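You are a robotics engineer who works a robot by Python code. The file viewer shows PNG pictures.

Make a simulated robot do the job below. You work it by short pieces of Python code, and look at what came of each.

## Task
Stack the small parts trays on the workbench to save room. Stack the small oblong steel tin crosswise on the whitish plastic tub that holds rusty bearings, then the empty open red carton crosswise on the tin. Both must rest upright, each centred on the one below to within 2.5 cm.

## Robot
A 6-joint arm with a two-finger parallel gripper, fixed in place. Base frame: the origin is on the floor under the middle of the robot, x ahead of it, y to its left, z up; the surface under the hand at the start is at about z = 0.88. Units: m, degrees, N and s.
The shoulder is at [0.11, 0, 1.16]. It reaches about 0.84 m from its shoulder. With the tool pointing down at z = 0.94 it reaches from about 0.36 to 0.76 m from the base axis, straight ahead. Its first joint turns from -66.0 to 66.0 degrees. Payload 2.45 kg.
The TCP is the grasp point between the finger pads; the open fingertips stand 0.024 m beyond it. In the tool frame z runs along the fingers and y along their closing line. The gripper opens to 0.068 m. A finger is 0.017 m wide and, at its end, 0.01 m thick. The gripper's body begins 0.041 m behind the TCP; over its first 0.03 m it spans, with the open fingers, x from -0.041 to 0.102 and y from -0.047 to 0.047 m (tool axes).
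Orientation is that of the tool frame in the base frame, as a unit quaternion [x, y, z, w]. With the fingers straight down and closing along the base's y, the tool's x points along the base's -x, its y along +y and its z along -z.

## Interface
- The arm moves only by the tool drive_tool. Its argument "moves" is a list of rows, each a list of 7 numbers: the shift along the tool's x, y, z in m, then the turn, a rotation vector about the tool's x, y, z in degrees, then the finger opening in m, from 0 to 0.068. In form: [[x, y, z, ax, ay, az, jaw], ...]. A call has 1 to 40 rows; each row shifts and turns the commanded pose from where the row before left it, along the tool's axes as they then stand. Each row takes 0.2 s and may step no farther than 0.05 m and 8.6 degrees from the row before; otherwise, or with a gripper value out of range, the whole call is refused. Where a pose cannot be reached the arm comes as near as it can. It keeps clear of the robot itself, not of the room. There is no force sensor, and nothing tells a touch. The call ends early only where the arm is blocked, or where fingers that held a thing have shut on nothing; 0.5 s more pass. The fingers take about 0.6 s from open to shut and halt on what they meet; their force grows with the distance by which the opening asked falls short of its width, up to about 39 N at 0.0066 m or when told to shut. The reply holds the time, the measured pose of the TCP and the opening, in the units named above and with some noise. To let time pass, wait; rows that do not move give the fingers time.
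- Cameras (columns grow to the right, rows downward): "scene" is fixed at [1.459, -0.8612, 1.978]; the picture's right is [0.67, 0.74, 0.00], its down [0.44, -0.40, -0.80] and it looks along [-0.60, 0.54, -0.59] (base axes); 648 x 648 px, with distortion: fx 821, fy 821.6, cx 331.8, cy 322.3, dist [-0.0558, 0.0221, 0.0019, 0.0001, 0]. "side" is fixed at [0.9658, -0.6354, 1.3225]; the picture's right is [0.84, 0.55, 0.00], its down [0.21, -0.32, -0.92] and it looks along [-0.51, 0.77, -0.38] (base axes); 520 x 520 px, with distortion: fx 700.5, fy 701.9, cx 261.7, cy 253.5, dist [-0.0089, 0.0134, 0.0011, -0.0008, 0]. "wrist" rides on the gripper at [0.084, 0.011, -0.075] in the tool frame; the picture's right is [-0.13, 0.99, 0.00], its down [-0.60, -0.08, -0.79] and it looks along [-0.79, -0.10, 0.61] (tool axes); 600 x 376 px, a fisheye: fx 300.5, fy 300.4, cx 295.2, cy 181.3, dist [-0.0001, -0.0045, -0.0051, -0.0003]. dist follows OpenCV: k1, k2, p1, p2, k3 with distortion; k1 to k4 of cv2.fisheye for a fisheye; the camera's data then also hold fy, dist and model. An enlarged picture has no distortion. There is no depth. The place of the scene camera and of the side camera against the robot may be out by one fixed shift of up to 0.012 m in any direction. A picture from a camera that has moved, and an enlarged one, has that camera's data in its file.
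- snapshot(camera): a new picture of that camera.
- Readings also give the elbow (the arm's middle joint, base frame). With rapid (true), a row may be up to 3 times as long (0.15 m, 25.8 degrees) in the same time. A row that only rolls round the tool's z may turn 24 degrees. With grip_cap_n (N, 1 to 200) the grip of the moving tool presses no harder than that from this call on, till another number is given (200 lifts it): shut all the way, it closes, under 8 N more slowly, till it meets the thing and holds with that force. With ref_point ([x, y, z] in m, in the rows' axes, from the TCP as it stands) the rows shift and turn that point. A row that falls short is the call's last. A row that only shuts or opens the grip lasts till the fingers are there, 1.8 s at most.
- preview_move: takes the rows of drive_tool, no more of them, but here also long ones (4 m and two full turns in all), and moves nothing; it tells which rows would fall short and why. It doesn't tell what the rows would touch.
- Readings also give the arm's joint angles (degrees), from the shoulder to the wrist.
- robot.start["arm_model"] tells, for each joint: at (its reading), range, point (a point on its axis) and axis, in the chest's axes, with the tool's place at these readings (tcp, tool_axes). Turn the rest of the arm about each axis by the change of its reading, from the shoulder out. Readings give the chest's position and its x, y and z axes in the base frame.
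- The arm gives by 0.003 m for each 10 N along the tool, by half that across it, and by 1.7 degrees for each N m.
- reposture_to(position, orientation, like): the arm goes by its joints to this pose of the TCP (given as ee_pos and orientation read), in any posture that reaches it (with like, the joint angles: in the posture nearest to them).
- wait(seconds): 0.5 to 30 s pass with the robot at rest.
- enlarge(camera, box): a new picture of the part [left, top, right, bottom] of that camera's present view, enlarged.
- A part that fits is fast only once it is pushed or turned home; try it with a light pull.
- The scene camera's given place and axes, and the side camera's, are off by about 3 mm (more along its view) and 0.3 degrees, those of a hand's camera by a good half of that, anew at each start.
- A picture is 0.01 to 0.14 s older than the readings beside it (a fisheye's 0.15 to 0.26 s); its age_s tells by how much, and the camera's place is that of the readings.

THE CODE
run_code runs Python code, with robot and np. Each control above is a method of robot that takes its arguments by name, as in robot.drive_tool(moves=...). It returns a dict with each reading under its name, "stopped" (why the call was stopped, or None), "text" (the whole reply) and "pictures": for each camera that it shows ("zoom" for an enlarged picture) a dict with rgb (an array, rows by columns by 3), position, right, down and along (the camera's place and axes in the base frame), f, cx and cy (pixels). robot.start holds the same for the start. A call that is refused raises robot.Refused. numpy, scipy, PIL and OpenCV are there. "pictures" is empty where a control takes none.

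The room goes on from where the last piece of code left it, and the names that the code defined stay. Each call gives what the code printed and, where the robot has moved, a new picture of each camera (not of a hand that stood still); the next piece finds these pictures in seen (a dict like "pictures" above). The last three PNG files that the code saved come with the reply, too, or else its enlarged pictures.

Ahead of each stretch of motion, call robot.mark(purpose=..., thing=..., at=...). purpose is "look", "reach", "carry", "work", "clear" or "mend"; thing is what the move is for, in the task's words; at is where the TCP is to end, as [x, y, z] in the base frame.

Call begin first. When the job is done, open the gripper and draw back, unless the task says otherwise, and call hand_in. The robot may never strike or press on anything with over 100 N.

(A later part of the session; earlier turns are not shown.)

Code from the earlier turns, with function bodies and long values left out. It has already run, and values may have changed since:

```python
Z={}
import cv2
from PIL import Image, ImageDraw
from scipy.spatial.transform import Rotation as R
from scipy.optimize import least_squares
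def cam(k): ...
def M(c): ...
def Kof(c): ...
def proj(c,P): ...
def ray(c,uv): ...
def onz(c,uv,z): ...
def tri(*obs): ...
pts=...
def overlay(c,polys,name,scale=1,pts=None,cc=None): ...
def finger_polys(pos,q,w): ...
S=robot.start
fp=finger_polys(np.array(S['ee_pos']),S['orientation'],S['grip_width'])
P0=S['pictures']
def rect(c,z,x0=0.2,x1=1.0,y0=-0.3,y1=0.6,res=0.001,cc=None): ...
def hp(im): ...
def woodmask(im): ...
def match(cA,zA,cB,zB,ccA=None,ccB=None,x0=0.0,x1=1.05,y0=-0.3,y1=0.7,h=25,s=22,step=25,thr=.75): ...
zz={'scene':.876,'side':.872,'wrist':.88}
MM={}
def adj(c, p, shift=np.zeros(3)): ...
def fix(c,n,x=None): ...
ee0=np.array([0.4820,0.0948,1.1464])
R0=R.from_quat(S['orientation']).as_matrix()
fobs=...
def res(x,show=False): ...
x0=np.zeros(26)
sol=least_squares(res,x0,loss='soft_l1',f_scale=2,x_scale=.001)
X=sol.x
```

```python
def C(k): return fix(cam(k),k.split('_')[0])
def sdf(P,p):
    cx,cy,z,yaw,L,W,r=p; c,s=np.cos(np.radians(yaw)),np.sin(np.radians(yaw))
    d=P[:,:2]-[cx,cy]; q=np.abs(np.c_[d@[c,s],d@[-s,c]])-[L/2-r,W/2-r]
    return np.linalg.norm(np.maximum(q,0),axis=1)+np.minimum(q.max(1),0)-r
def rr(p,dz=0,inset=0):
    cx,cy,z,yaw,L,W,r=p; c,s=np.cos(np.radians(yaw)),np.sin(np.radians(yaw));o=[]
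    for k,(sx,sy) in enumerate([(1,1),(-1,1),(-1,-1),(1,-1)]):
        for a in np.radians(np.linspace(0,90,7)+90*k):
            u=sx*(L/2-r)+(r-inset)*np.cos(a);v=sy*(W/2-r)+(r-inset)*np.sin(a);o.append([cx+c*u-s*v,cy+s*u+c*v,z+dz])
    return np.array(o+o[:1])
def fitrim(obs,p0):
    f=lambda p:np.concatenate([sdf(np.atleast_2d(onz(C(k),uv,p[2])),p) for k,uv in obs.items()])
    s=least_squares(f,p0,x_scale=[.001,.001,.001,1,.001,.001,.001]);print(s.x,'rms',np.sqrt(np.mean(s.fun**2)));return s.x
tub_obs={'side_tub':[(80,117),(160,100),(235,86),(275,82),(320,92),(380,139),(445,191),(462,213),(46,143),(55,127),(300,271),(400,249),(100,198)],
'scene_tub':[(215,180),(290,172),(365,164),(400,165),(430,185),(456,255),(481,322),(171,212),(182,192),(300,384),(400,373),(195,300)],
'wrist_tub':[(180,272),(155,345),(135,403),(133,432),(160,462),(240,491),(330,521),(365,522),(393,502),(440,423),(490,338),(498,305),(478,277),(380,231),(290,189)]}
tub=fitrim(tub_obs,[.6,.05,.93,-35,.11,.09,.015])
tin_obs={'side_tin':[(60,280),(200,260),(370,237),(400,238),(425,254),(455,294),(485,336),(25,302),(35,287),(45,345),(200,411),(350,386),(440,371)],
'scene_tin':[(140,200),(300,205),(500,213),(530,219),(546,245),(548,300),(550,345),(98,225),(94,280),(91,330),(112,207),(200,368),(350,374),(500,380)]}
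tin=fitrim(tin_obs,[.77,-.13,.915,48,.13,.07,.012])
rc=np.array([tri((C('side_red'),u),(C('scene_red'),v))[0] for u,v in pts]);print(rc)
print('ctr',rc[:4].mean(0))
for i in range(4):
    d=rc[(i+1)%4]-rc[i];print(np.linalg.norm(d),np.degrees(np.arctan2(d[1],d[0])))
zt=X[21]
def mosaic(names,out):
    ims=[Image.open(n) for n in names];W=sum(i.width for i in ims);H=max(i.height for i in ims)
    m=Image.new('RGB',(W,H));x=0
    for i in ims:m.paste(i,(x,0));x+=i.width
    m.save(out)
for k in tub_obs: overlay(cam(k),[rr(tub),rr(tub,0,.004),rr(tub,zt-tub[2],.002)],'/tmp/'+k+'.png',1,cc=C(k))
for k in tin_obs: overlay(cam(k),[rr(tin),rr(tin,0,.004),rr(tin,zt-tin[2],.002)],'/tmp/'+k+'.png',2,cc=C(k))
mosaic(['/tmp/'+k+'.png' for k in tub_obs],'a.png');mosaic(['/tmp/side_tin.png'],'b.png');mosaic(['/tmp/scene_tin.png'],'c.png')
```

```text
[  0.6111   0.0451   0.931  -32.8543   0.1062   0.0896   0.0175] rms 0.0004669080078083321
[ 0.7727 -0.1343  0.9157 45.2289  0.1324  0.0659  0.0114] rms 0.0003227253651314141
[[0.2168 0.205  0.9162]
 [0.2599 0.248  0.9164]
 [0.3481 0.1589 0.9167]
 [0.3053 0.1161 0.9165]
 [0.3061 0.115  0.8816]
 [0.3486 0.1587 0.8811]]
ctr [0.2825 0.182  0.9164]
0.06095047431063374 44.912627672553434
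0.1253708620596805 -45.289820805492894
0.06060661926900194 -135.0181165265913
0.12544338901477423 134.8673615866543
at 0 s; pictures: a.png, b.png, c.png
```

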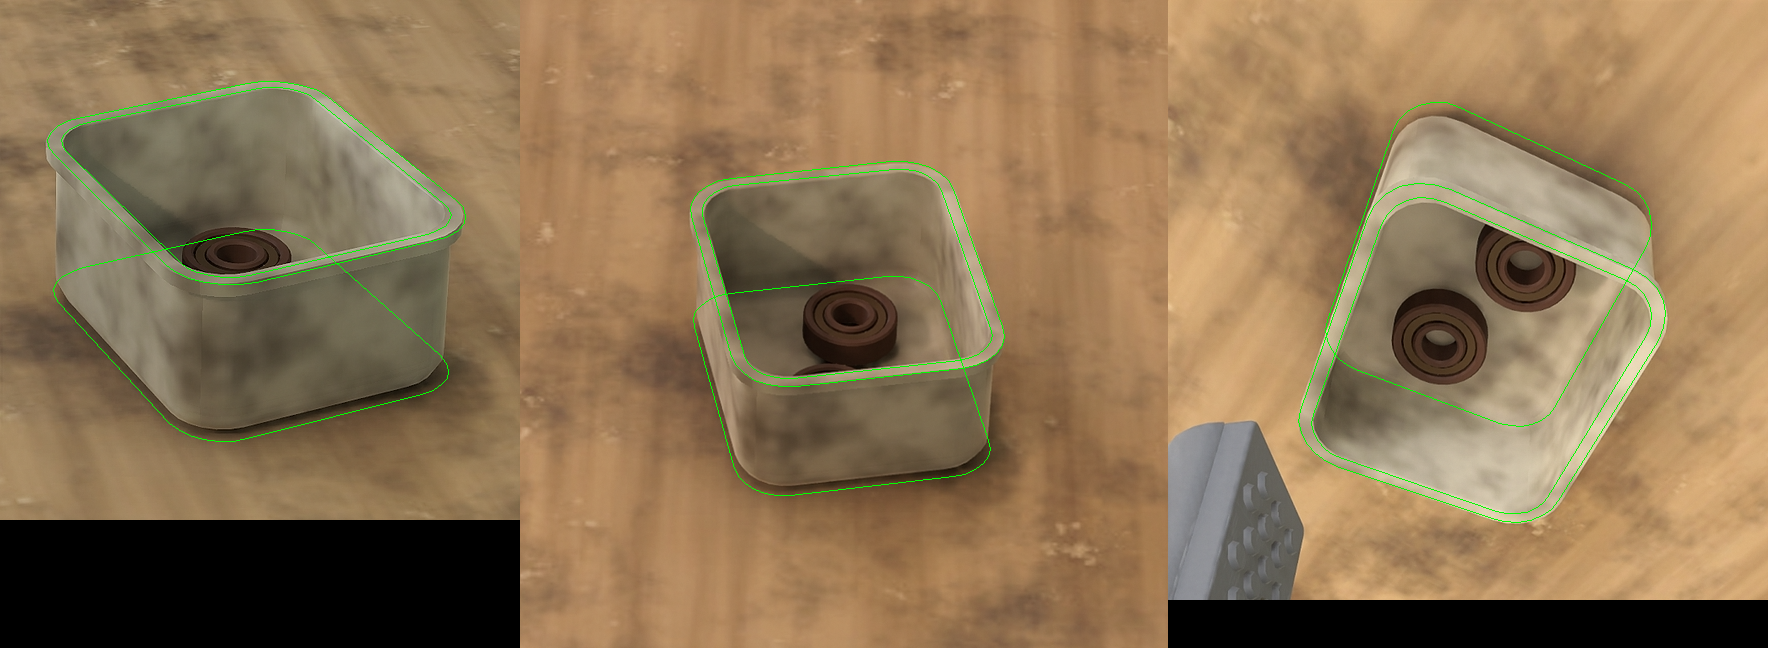

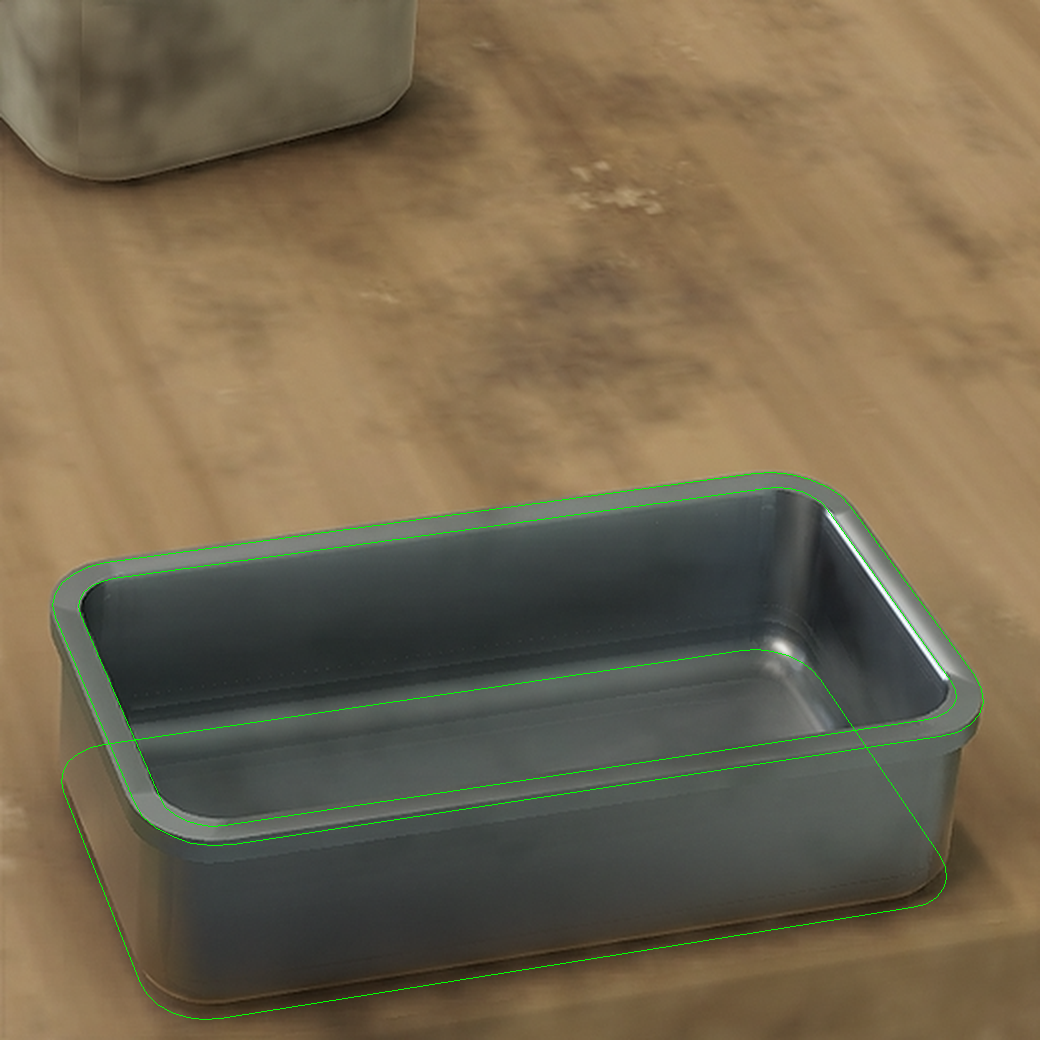

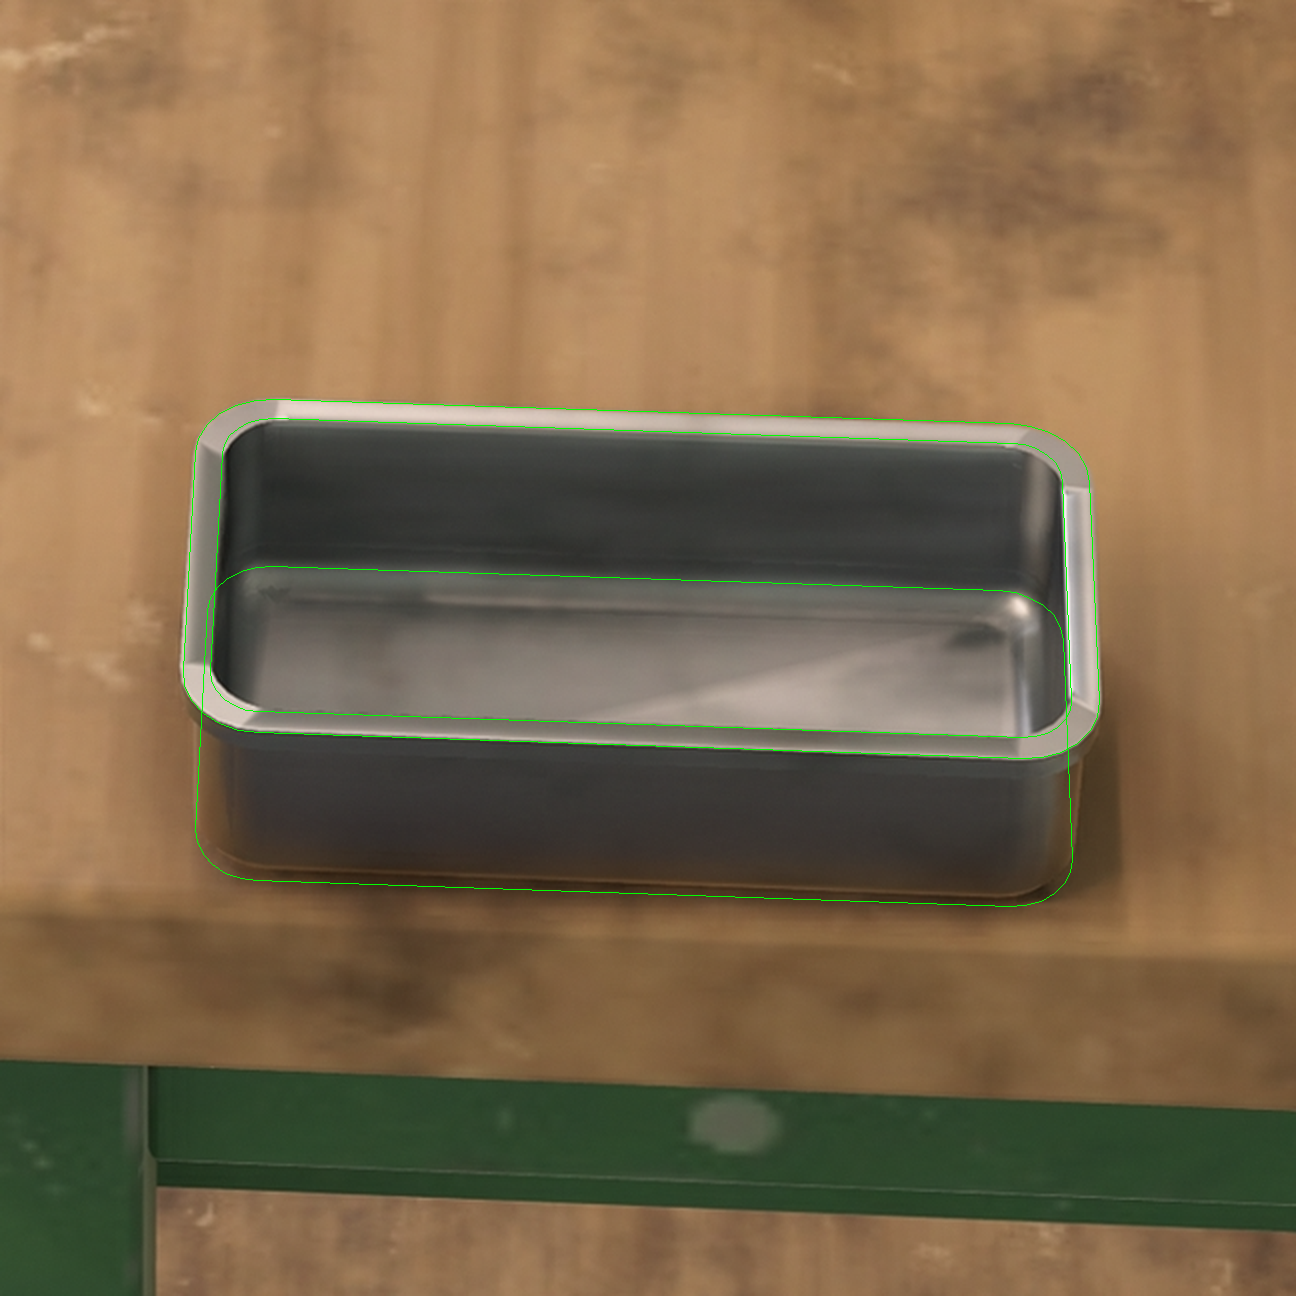

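```python
sc,sd,wr=[fix(P0[n],n) for n in('scene','side','wrist')]
for n,u,v in [('post base',(272,222),(95,175)),('post top',(267,143),(88,52)),('arm end',(362,122),(203,42)),('plate',(255,251),(85,188)),('can top',(526,292),(498,177))]:
    print(n,tri((sc,u),(sd,v)))
print('oil',onz(sc,(538,430),zt))
def Rof(yaw): return R.from_euler('z',yaw,degrees=True)*R.from_quat([0,1,0,0])
cmd={'p':np.array([0.4820,0.0948,1.1464]),'R':Rof(0)}
def rows_for(poses,start=None):
    s=start or cmd;p,Rc=s['p'],s['R'];out=[]
    for q,Rq,j in poses:
        out.append([*map(float,Rc.inv().apply(np.array(q)-p)),*map(float,(Rc.inv()*Rq).as_rotvec(degrees=True)),float(j)]);p,Rc=np.array(q),Rq
    return out
def u(a): return np.array([np.cos(np.radians(a)),np.sin(np.radians(a)),0])
g_tin=np.array([tin[0],tin[1],0.9155])+u(tin[3]+90)*(tin[5]/2-.002)
p_tin=np.array([tub[0],tub[1],0.9155+tub[2]-zt])+u(tub[3]+180)*(tin[5]/2-.002)
g_red=np.array([.2825,.182,.916]);up=np.array([0,0,1.])
print(g_tin,p_tin)
seq=[(g_tin+.06*up,Rof(45.2),.03),(g_tin,Rof(45.2),.03),(g_tin+.08*up,Rof(45.2),.03),(p_tin+.03*up,Rof(57.1),.03),(p_tin,Rof(57.1),.03),(p_tin+.06*up,Rof(57.1),.03)]
for y in (134.8,-45.2):
    s2=seq+[(g_red+.07*up,Rof(y),.068),(g_red,Rof(y),.068),(g_red+.1*up,Rof(y),.068),([tub[0],tub[1],1.02],Rof(y+12.3),.068)]
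    print(robot.preview_move(moves=rows_for(s2))['text'])
```

```text
post base (array([0.062 , 0.2213, 0.9833]), [0.0038, 0.0038])
post top (array([0.0762, 0.2116, 1.1977]), [0.0011, 0.0011])
arm end (array([0.1247, 0.4625, 1.1945]), [0.0021, 0.0021])
plate (array([0.1923, 0.0729, 1.0196]), [0.0004, 0.0004])
can top (array([0.7252, 0.347 , 1.054 ]), [0.0004, 0.0004])
oil [0.8895 0.2062 0.8819]
[ 0.7507 -0.1125  0.9155] [0.5851 0.0619 0.9646]
every row is in reach
every row is in reach
at 0 s; pictures: scene, wrist, side
```

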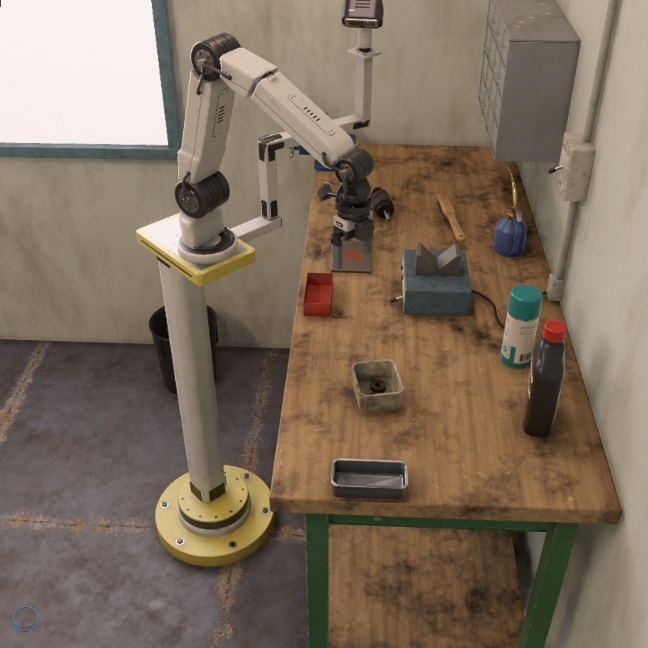

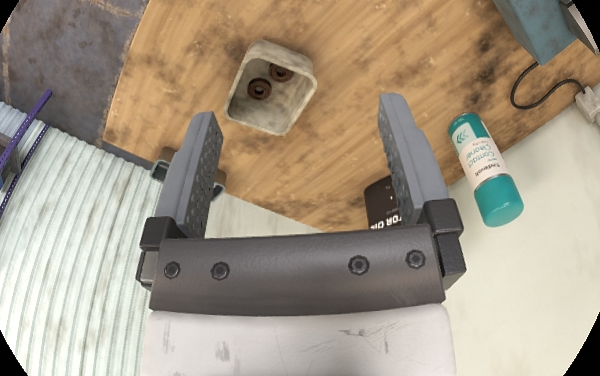

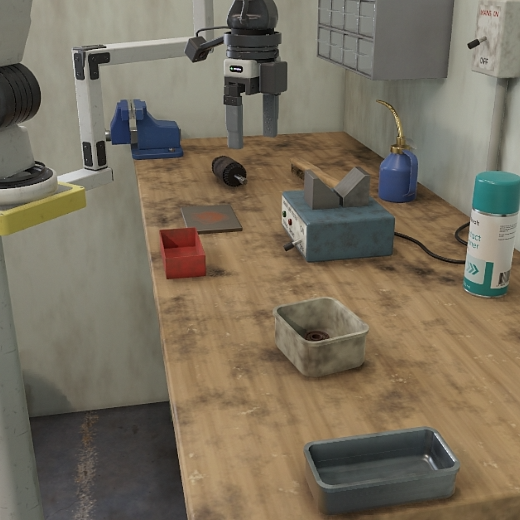

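```python
from scipy.spatial.transform import Slerp
from math import comb
cmd['j']=0.068
def path(ctrl,R1,j1,n,rot=(0,1),jaw=(0,1)):
    ctrl=np.array([cmd['p']]+[np.array(c,float) for c in ctrl]);k=len(ctrl)-1
    t=np.linspace(0,1,400);B=sum(comb(k,i)*((1-t)**(k-i)*t**i)[:,None]*ctrl[i] for i in range(k+1))
    L=np.r_[0,np.cumsum(np.linalg.norm(np.diff(B,axis=0),axis=1))];L/=max(L[-1],1e-9)
    sl=Slerp([0,1],R.concatenate([cmd['R'],R1]));out=[]
    for i in range(1,n+1):
        a=i/n;s=3*a*a-2*a**3
        p=np.array([np.interp(s,L,B[:,d]) for d in range(3)])
        fr=np.clip((s-rot[0])/(rot[1]-rot[0]),0,1);fj=np.clip((s-jaw[0])/(jaw[1]-jaw[0]),0,1)
        out.append((p,sl(fr),cmd['j']+(j1-cmd['j'])*fj))
    return out
def go(poses,**kw):
    global last
    rows=rows_for(poses);a=np.array(rows)
    print('rows',len(rows),'max step',np.linalg.norm(a[:,:3],axis=1).max(),np.linalg.norm(a[:,3:6],axis=1).max())
    last=robot.drive_tool(moves=rows,**kw)
    if last['stopped'] is None: cmd.update(p=np.array(poses[-1][0]),R=poses[-1][1],j=poses[-1][2])
    print(last['text']);print('cmd',cmd['p'],'rot err',(R.from_quat(last['orientation'])*cmd['R'].inv()).as_rotvec(degrees=True))
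    return last
def look(n,P,size,key=None):
    c=fix(robot.snapshot(camera=n)['pictures'][n],n);uv=proj(c,P)[0];H,W=c['rgb'].shape[:2]
    l=int(np.clip(uv[0]-size/2,0,W-size));t=int(np.clip(uv[1]-size/2,0,H-size))
    key=key or n+'_l';Z[key]=robot.enlarge(camera=n,box=[l,t,l+size,t+size]);return C(key)
robot.mark(purpose='reach',thing='small oblong steel tin',at=[float(v) for v in g_tin])
pre=g_tin+.045*up
go(path([pre+np.array([-.04,.03,.11]),pre],Rof(tin[3]),.028,14,rot=(0,.95),jaw=(.1,.8)))
fpn=finger_polys(np.array(last['ee_pos']),last['orientation'],last['grip_width']+.0016)
for n,s,f in[('side',220,'a.png'),('scene',130,'b.png'),('wrist',370,'c.png')]:
    c=look(n,[tin[0],tin[1],.925],s);overlay(c,[rr(tin)]+fpn,f,1)
```

```text
rows 14 max step 0.04226336868936667 5.066301227350649
t: 3.5
ee_pos: [0.7507, -0.1098, 0.9598]
orientation: [-0.383, 0.924, -0.002, 0.0]
grip_width: 0.0279
joint angles: [9.8, 75.5, 0.0, 31.7, -0.2, 72.7, -54.9]
elbow: [0.4202, -0.0529, 1.2119]
joints allow a turn about the tool's z of: [220.0, -110.0]
chest position: [0.1099, 0.0008, 1.1599]
chest axes: [[1.0, 0.0, 0.0], [0.0, 1.0, 0.0], [0.0, 0.0, 1.0]]
cmd [ 0.7507 -0.1125  0.9605] rot err [-0.2115 -0.0881 -0.2007]
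at 4 s; pictures: scene, wrist, side, a.png, b.png, c.png
```

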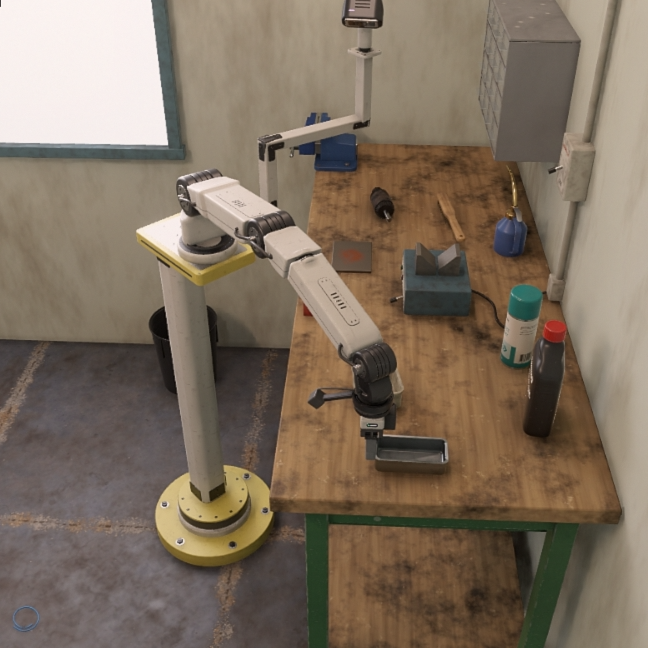

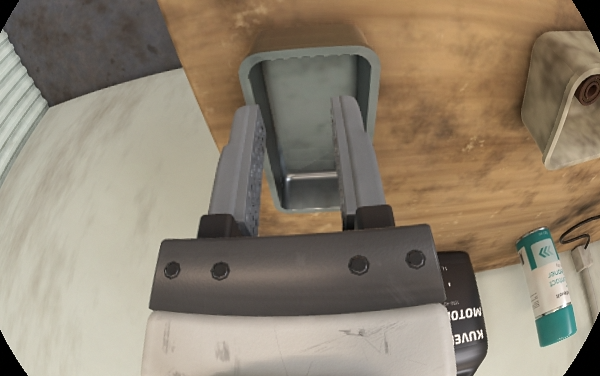

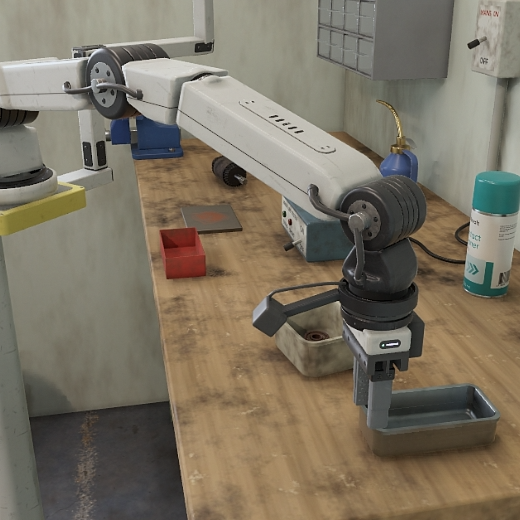

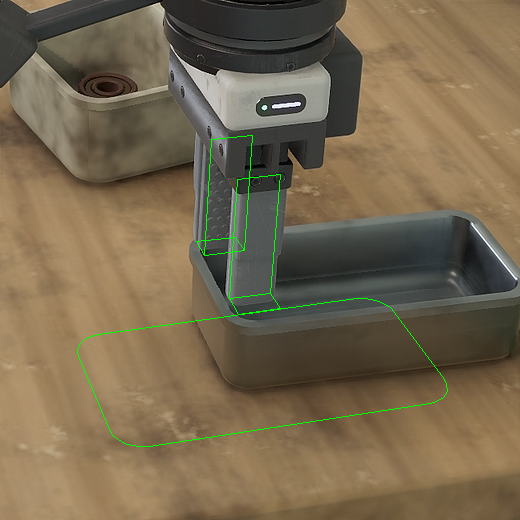

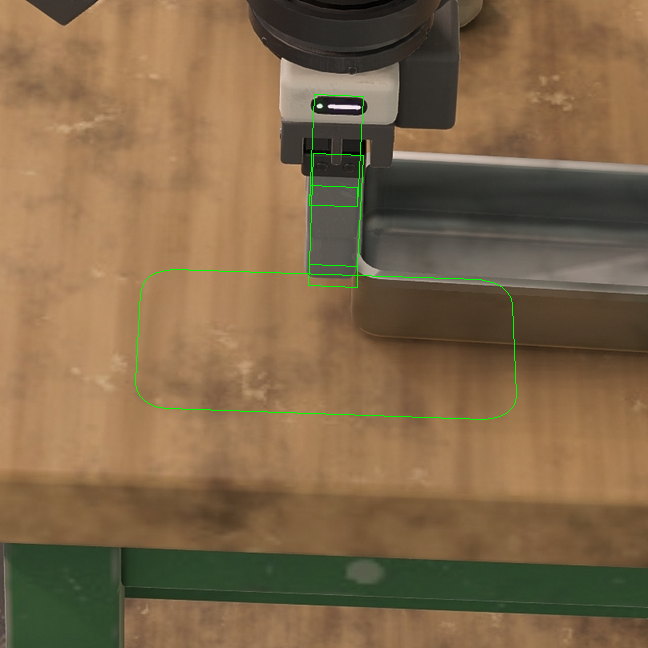

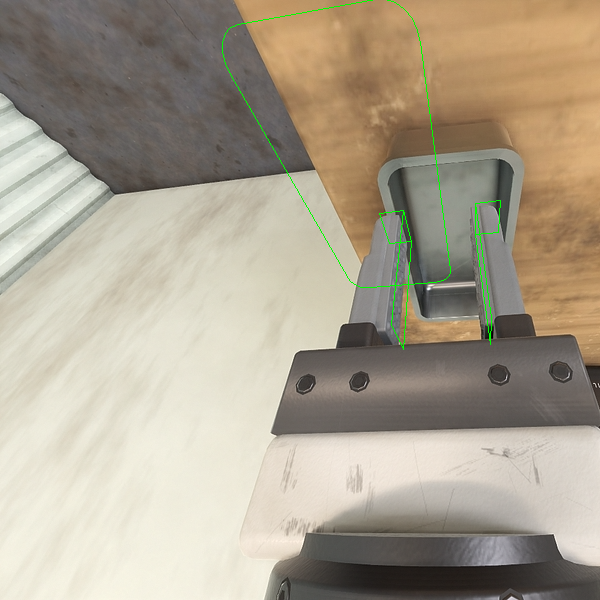

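```python
guess=onz(sc,(412,449),tin[2]);print(guess)
c1=look('side',guess-.01*up,170,'side_tin2');c2=look('scene',guess-.01*up,108,'scene_tin2')
Z['wrist_tin2']=robot.enlarge(camera='wrist',box=[210,25,410,225])
print(Z['wrist_tin2']['text'])
```

```text
[ 0.7825 -0.0363  0.9157]
2.60 times; it has an f, cx and cy of its own
at 4 s; pictures: 025_zoom.png, 027_zoom.png, 028_zoom.png
```

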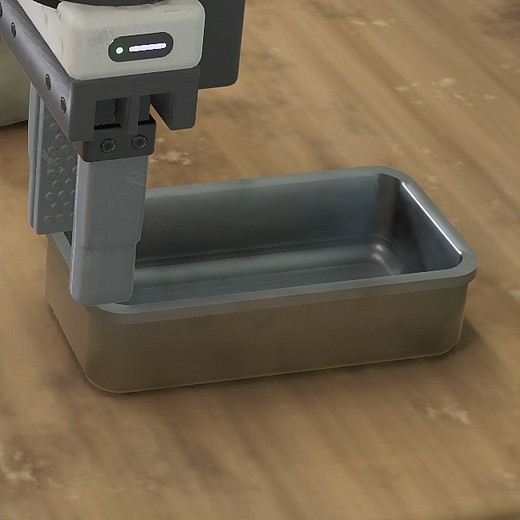

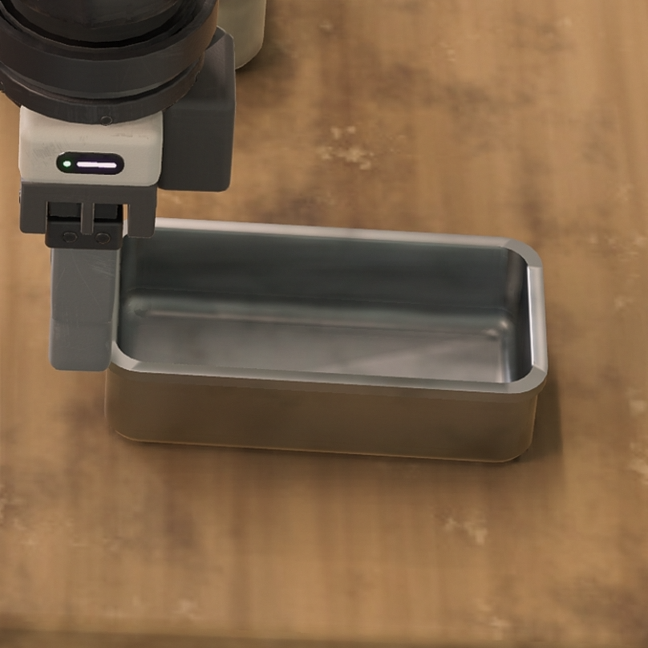

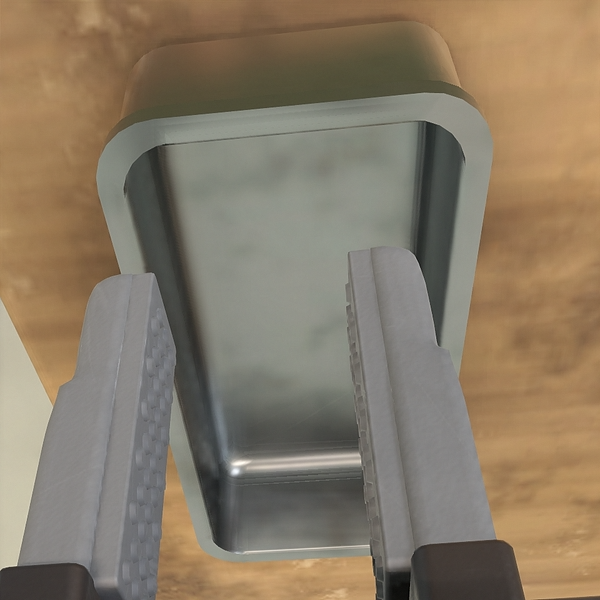

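```python
o2={'side_tin2':[(150,189),(260,178),(360,167),(390,167),(412,180),(440,212),(470,247),(200,305),(320,292),(430,280)],
'scene_tin2':[(160,219),(330,227),(500,237),(527,245),(542,268),(545,320),(548,365),(200,375),(350,384),(500,392)],
'wrist_tin2':[(160,118),(290,105),(415,93),(465,101),(492,140),(485,220),(466,335),(97,175),(112,136),(112,245),(185,495),(205,550),(240,562),(340,557)]}
tin2=fitrim(o2,[.7825,-.036,.9157,46,.132,.066,.012])
_=fitrim({k:o2[k] for k in list(o2)[:2]},tin2)
red=np.array([.2825,.182,.9164,-45.15,.1254,.061,.0005])
c=look('side',[.2825,.182,.9],90);overlay(c,[rr(red)],'/tmp/1.png')
c=look('side',[tub[0],tub[1],.91],130);overlay(c,[rr(tub)],'/tmp/2.png')
mosaic(['/tmp/1.png','/tmp/2.png'],'a.png')
c=fix(robot.snapshot(camera='wrist')['pictures']['wrist'],'wrist');overlay(c,[rr(tub),rr(tin2)],'b.png',2)
g_tin=np.array([tin2[0],tin2[1],0.9155])+u(tin2[3]+90)*(tin[5]/2-.002);print(g_tin,np.hypot(g_tin[0]-.11,g_tin[1]))
pp=path([g_tin+.05*up,g_tin+.055*up,g_tin],Rof(tin2[3]),.028,10,rot=(0,.6))
for p in pp: print(p[0],(p[0]-g_tin)@u(tin2[3]),(p[0]-g_tin)@u(tin2[3]+90),p[0][2]-.024-tin2[2])
r=robot.preview_move(moves=rows_for(pp));print(r['text'])
print(robot.snapshot(camera='side')['text'])
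```

```text
[ 0.7797 -0.0638  0.9296 49.4086  0.1593  0.06   -0.0118] rms 0.006039814647488785
[ 0.7866 -0.0322  0.9161 42.8607  0.1174  0.0647 -0.0118] rms 0.0006753007503163946
[ 0.7562 -0.0437  0.9155] 0.6477041394032825
[ 0.751  -0.1095  0.9607] -0.05336784226797119 -0.03881112538111345 0.007149585189094587
[ 0.7516 -0.1013  0.9614] -0.04672067951302322 -0.03397705572141901 0.007779243170453309
[ 0.7526 -0.0892  0.9623] -0.03692623483522112 -0.02685416290293439 0.008729141636474202
[ 0.7538 -0.0745  0.9632] -0.025021401023357478 -0.01819651481228167 0.009671675401612734
[ 0.755  -0.0586  0.9627] -0.012072800699674039 -0.008779800002096879 0.009090625751594916
[ 0.756  -0.0465  0.9534] -0.0022743707951046617 -0.0016540089750814847 -0.00016448762987641974
[ 0.7562 -0.044   0.9389] -0.00028690045668454585 -0.00020864492778947878 -0.014650658354149582
[ 0.7562 -0.0437  0.9268] -2.2845913302434133e-05 -1.661441737094875e-05 -0.026792902585972778
[ 0.7562 -0.0437  0.9185] -3.75250447629561e-07 -2.728964027114182e-07 -0.03503598725630497
[ 0.7562 -0.0437  0.9155] 0.0 0.0 -0.03807293797739775
every row is in reach
taken
at 4 s; pictures: scene, wrist, side, 2.png, a.png, b.png
```

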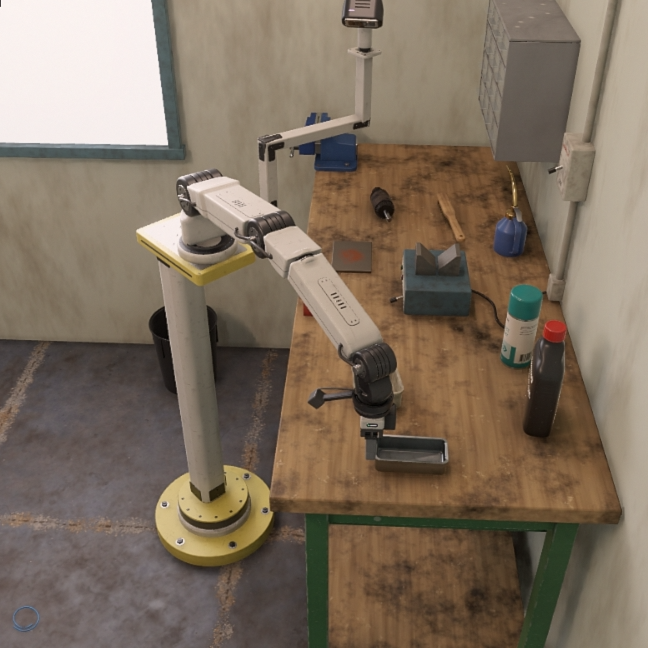

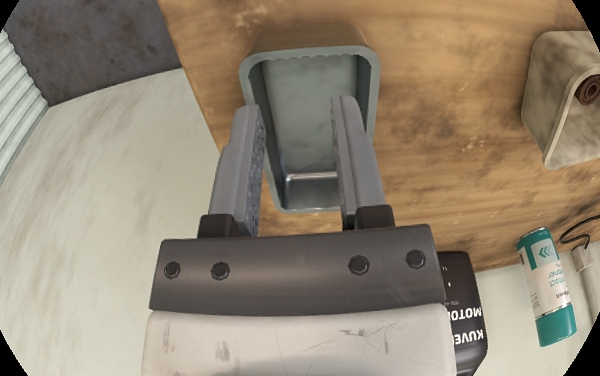

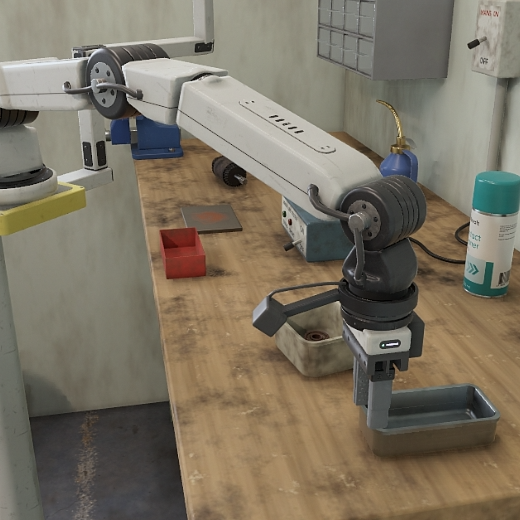

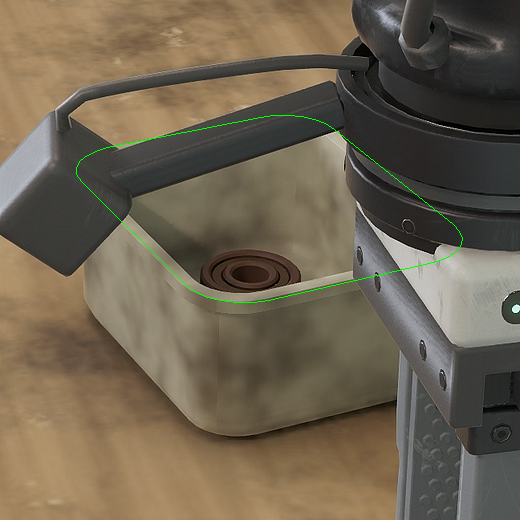

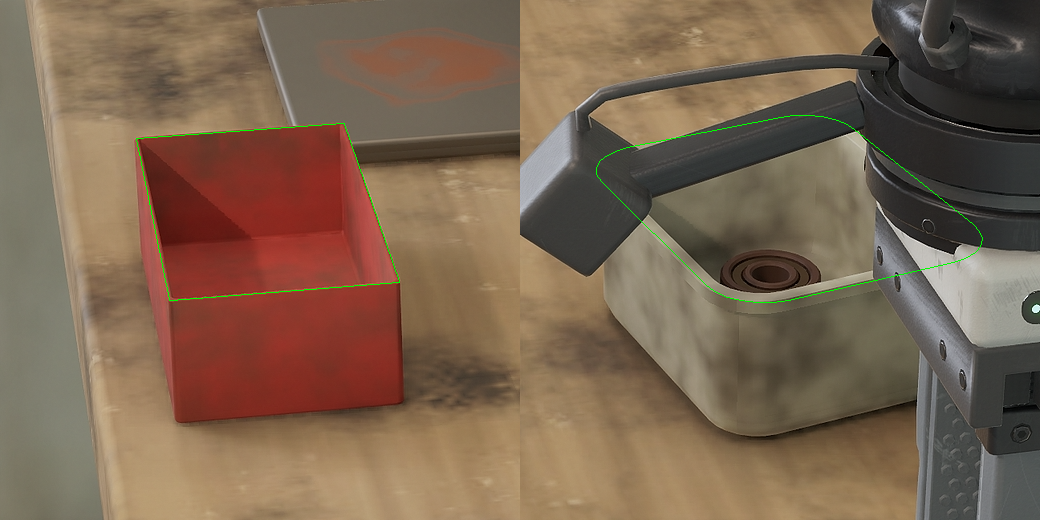

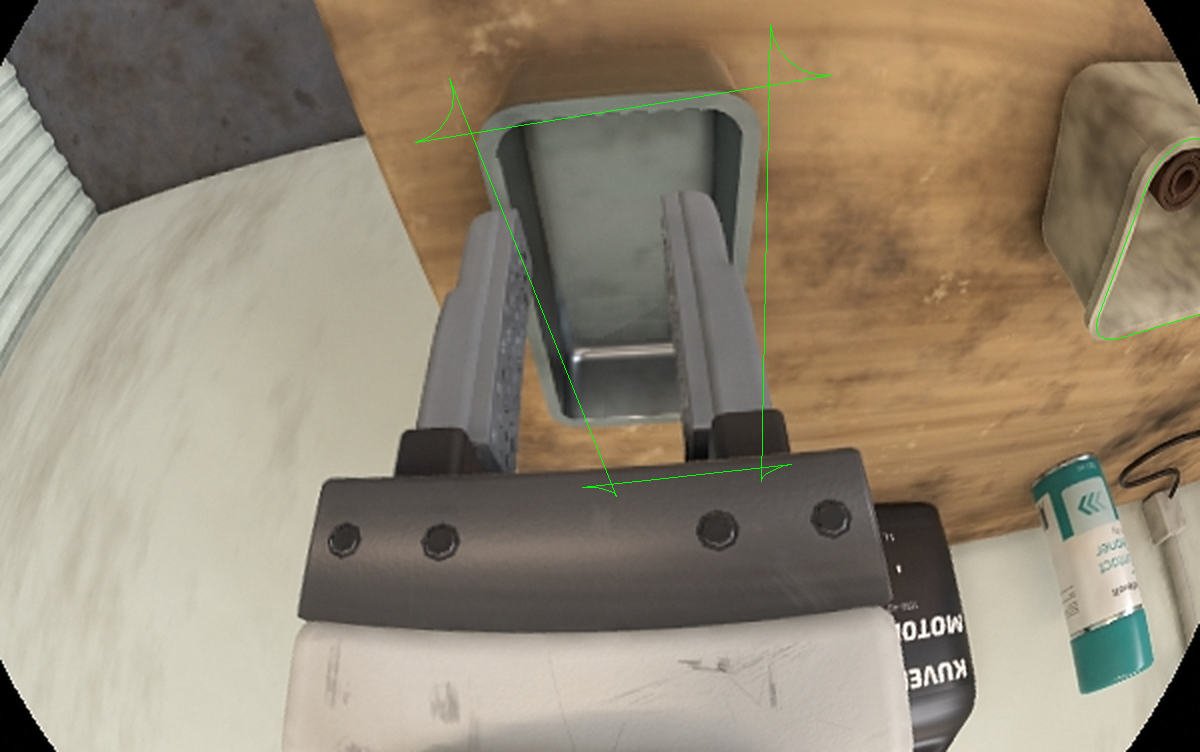

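```python
print({a:b for a,b in cam('wrist_tin2').items() if a!='rgb'})
def fitpose(obs,p0,fz=False):
    def mk(v):
        p=np.array(p0,float);p[[0,1,3]]=v[:3]
        if fz:p[2]=v[3]
        return p
    f=lambda v:np.concatenate([sdf(np.atleast_2d(onz(C(k),uv,mk(v)[2])),mk(v)) for k,uv in obs.items()])*1000
    s=least_squares(f,[p0[0],p0[1],p0[3]]+([p0[2]] if fz else []),method='lm');print(list(obs),mk(s.x),'rms mm',np.sqrt(np.mean(s.fun**2)));return mk(s.x)
p0=tin.copy();p0[:2]=guess[:2]
for k in o2: fitpose({k:o2[k]},p0)
tin2=fitpose(o2,p0,True)
for k,f in zip(o2,'abc'): overlay(C(k),[rr(tin2)],f+'.png',1,pts=o2[k])
```

```text
{'position': array([ 0.6841, -0.1613,  1.0346]), 'right': array([-0.6108,  0.7917, -0.002 ]), 'down': array([0.4821, 0.374 , 0.7923]), 'along': array([ 0.6281,  0.4829, -0.6101]), 'f': 780.3, 'cx': 251.5, 'cy': 476.9, 'age_s': 0.224}
['side_tin2'] [ 0.7805 -0.0365  0.9157 43.1544  0.1324  0.0659  0.0114] rms mm 0.3414080819887177
['scene_tin2'] [ 0.7811 -0.0368  0.9157 43.4524  0.1324  0.0659  0.0114] rms mm 0.3157163801630215
['wrist_tin2'] [ 0.7812 -0.0743  0.9157 43.7158  0.1324  0.0659  0.0114] rms mm 0.34621493162144223
['side_tin2', 'scene_tin2', 'wrist_tin2'] [ 0.7804 -0.0617  0.9291 49.4842  0.1324  0.0659  0.0114] rms mm 10.446262655101634
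at 4 s; pictures: a.png, b.png, c.png
```

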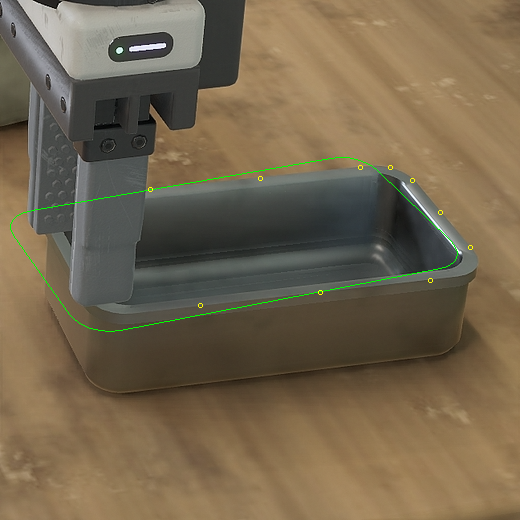

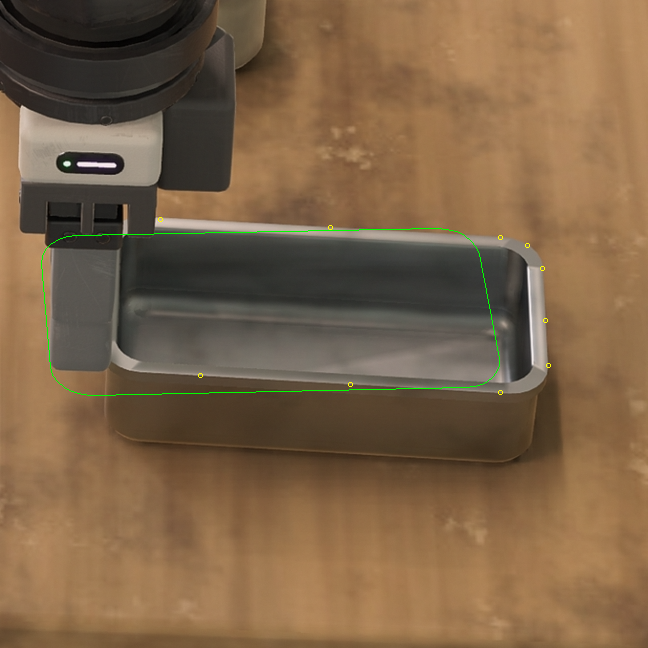

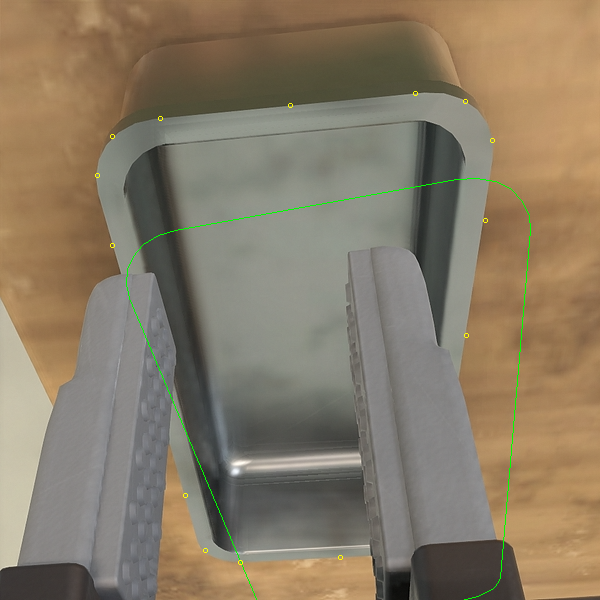

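```python
r=robot.wait(seconds=1.0);print(r['text'])
tin2=p0.copy();tin2[[0,1,3]]=[.7808,-.0366,43.3]
Z['wrist_tin3']=robot.enlarge(camera='wrist',box=[210,25,470,285])
c1=look('side',guess-.01*up,190,'side_tin3');c2=look('scene',guess-.01*up,130,'scene_tin3')
for k,f in zip(['side_tin3','scene_tin3','wrist_tin3'],'abc'): overlay(C(k),[rr(tin2)],f+'.png',1);print(cam(k)['age_s'])
```

```text
t: 4.7
ee_pos: [0.7509, -0.1096, 0.9602]
orientation: [-0.383, 0.924, -0.002, 0.0]
grip_width: 0.0279
joint angles: [9.8, 75.4, 0.0, 31.8, -0.2, 72.7, -54.8]
elbow: [0.4202, -0.0529, 1.2119]
chest position: [0.1099, 0.0008, 1.1599]
chest axes: [[1.0, 0.0, 0.0], [0.0, 1.0, 0.0], [0.0, 0.0, 1.0]]
0.03
0.017
0.229
at 5 s; pictures: scene, wrist, side, a.png, b.png, c.png
```

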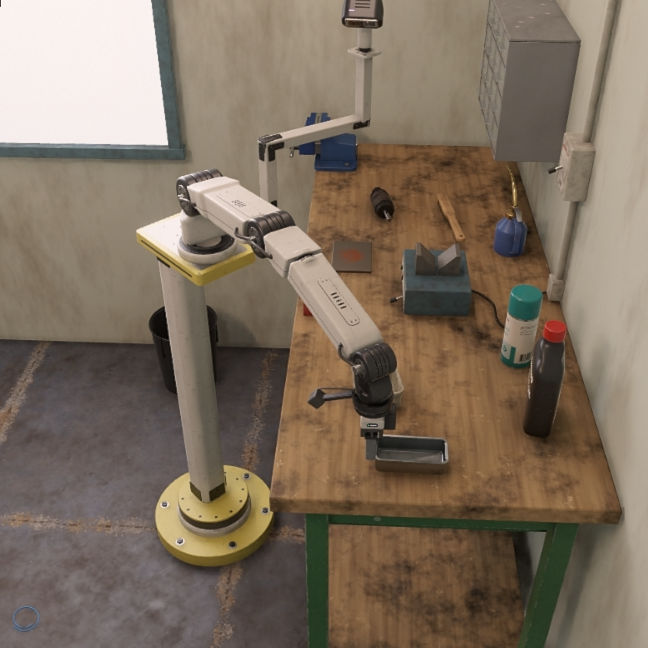

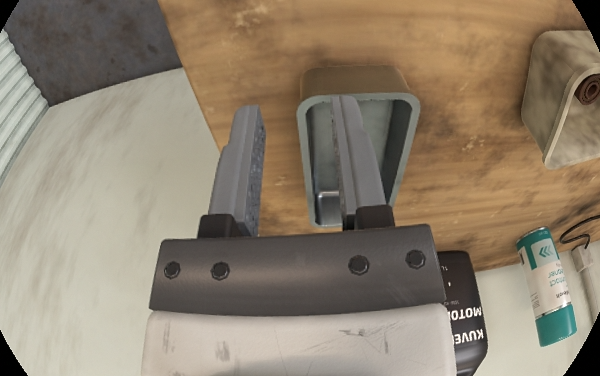

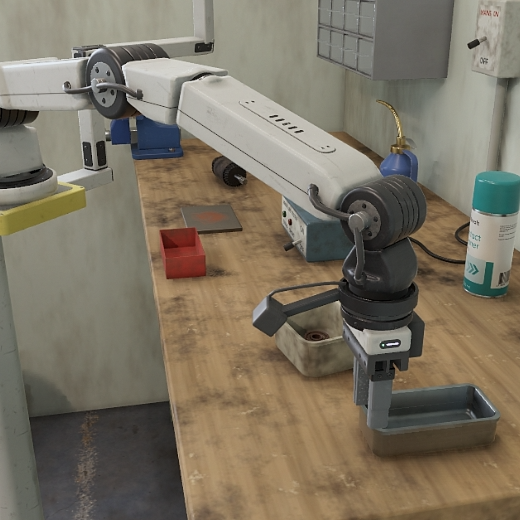

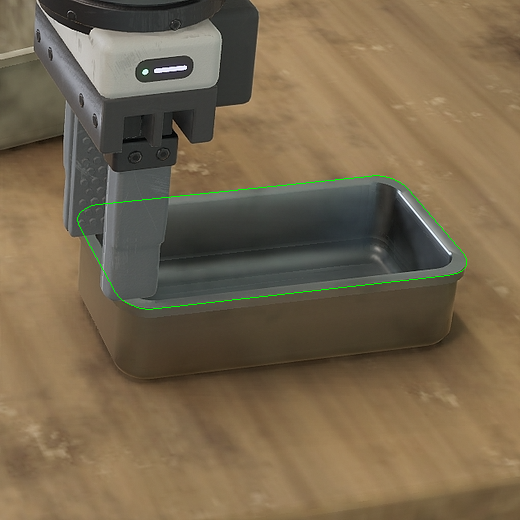

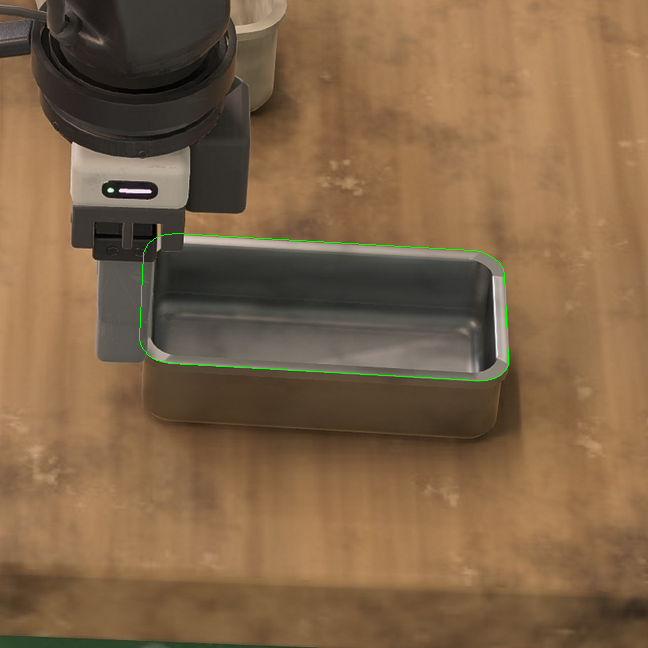

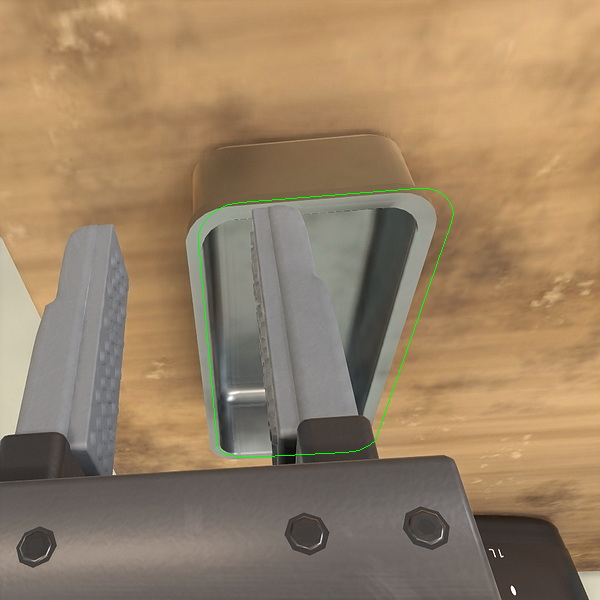

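```python
o3={'wrist_tin3':[(225,207),(310,201),(390,193),(420,195),(436,215),(425,265),(400,345),(382,398),(186,240),(194,220),(195,320),(205,410),(211,448),(225,458),(260,457)]}
tw=fitpose(o3,tin2);_=fitpose(o3,tin2,True)
P1={n:robot.snapshot(camera=n)['pictures'][n] for n in('scene','side','wrist')}
w1=fix(P1['wrist'],'wrist')
m=match(sd,zt,w1,zt,x0=.45,x1=1.1,y0=-.35,y1=.35,step=15)
print(len(m))
Pw=onz(sd,m[:,0],zt)
def rs(v):
    c=dict(w1);c['position']=w1['position']+v[:3];Rm=R.from_rotvec(v[3:],degrees=True)
    for k in('right','down','along'):c[k]=Rm.apply(np.array(w1[k]))
    return (proj(c,Pw)-m[:,1]).ravel()
s=least_squares(rs,np.zeros(6),loss='soft_l1',f_scale=.5,x_scale=[.001]*3+[.3]*3);print(s.x,np.median(abs(s.fun)))
fpn=finger_polys(np.array(r['ee_pos']),r['orientation'],r['grip_width']+.0016)
c=look('side',np.array(r['ee_pos'])-.005*up,88);overlay(c,fpn,'a.png',2)
```

```text
['wrist_tin3'] [ 0.7838 -0.0384  0.9157 43.4912  0.1324  0.0659  0.0114] rms mm 0.2816641863040947
['wrist_tin3'] [ 0.7837 -0.0385  0.9158 43.4984  0.1324  0.0659  0.0114] rms mm 0.2796153881560925
135
[-0.0046  0.0009  0.0027 -0.1652  0.0153 -0.1041] 0.06765868383820361
at 5 s; pictures: a.png
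```

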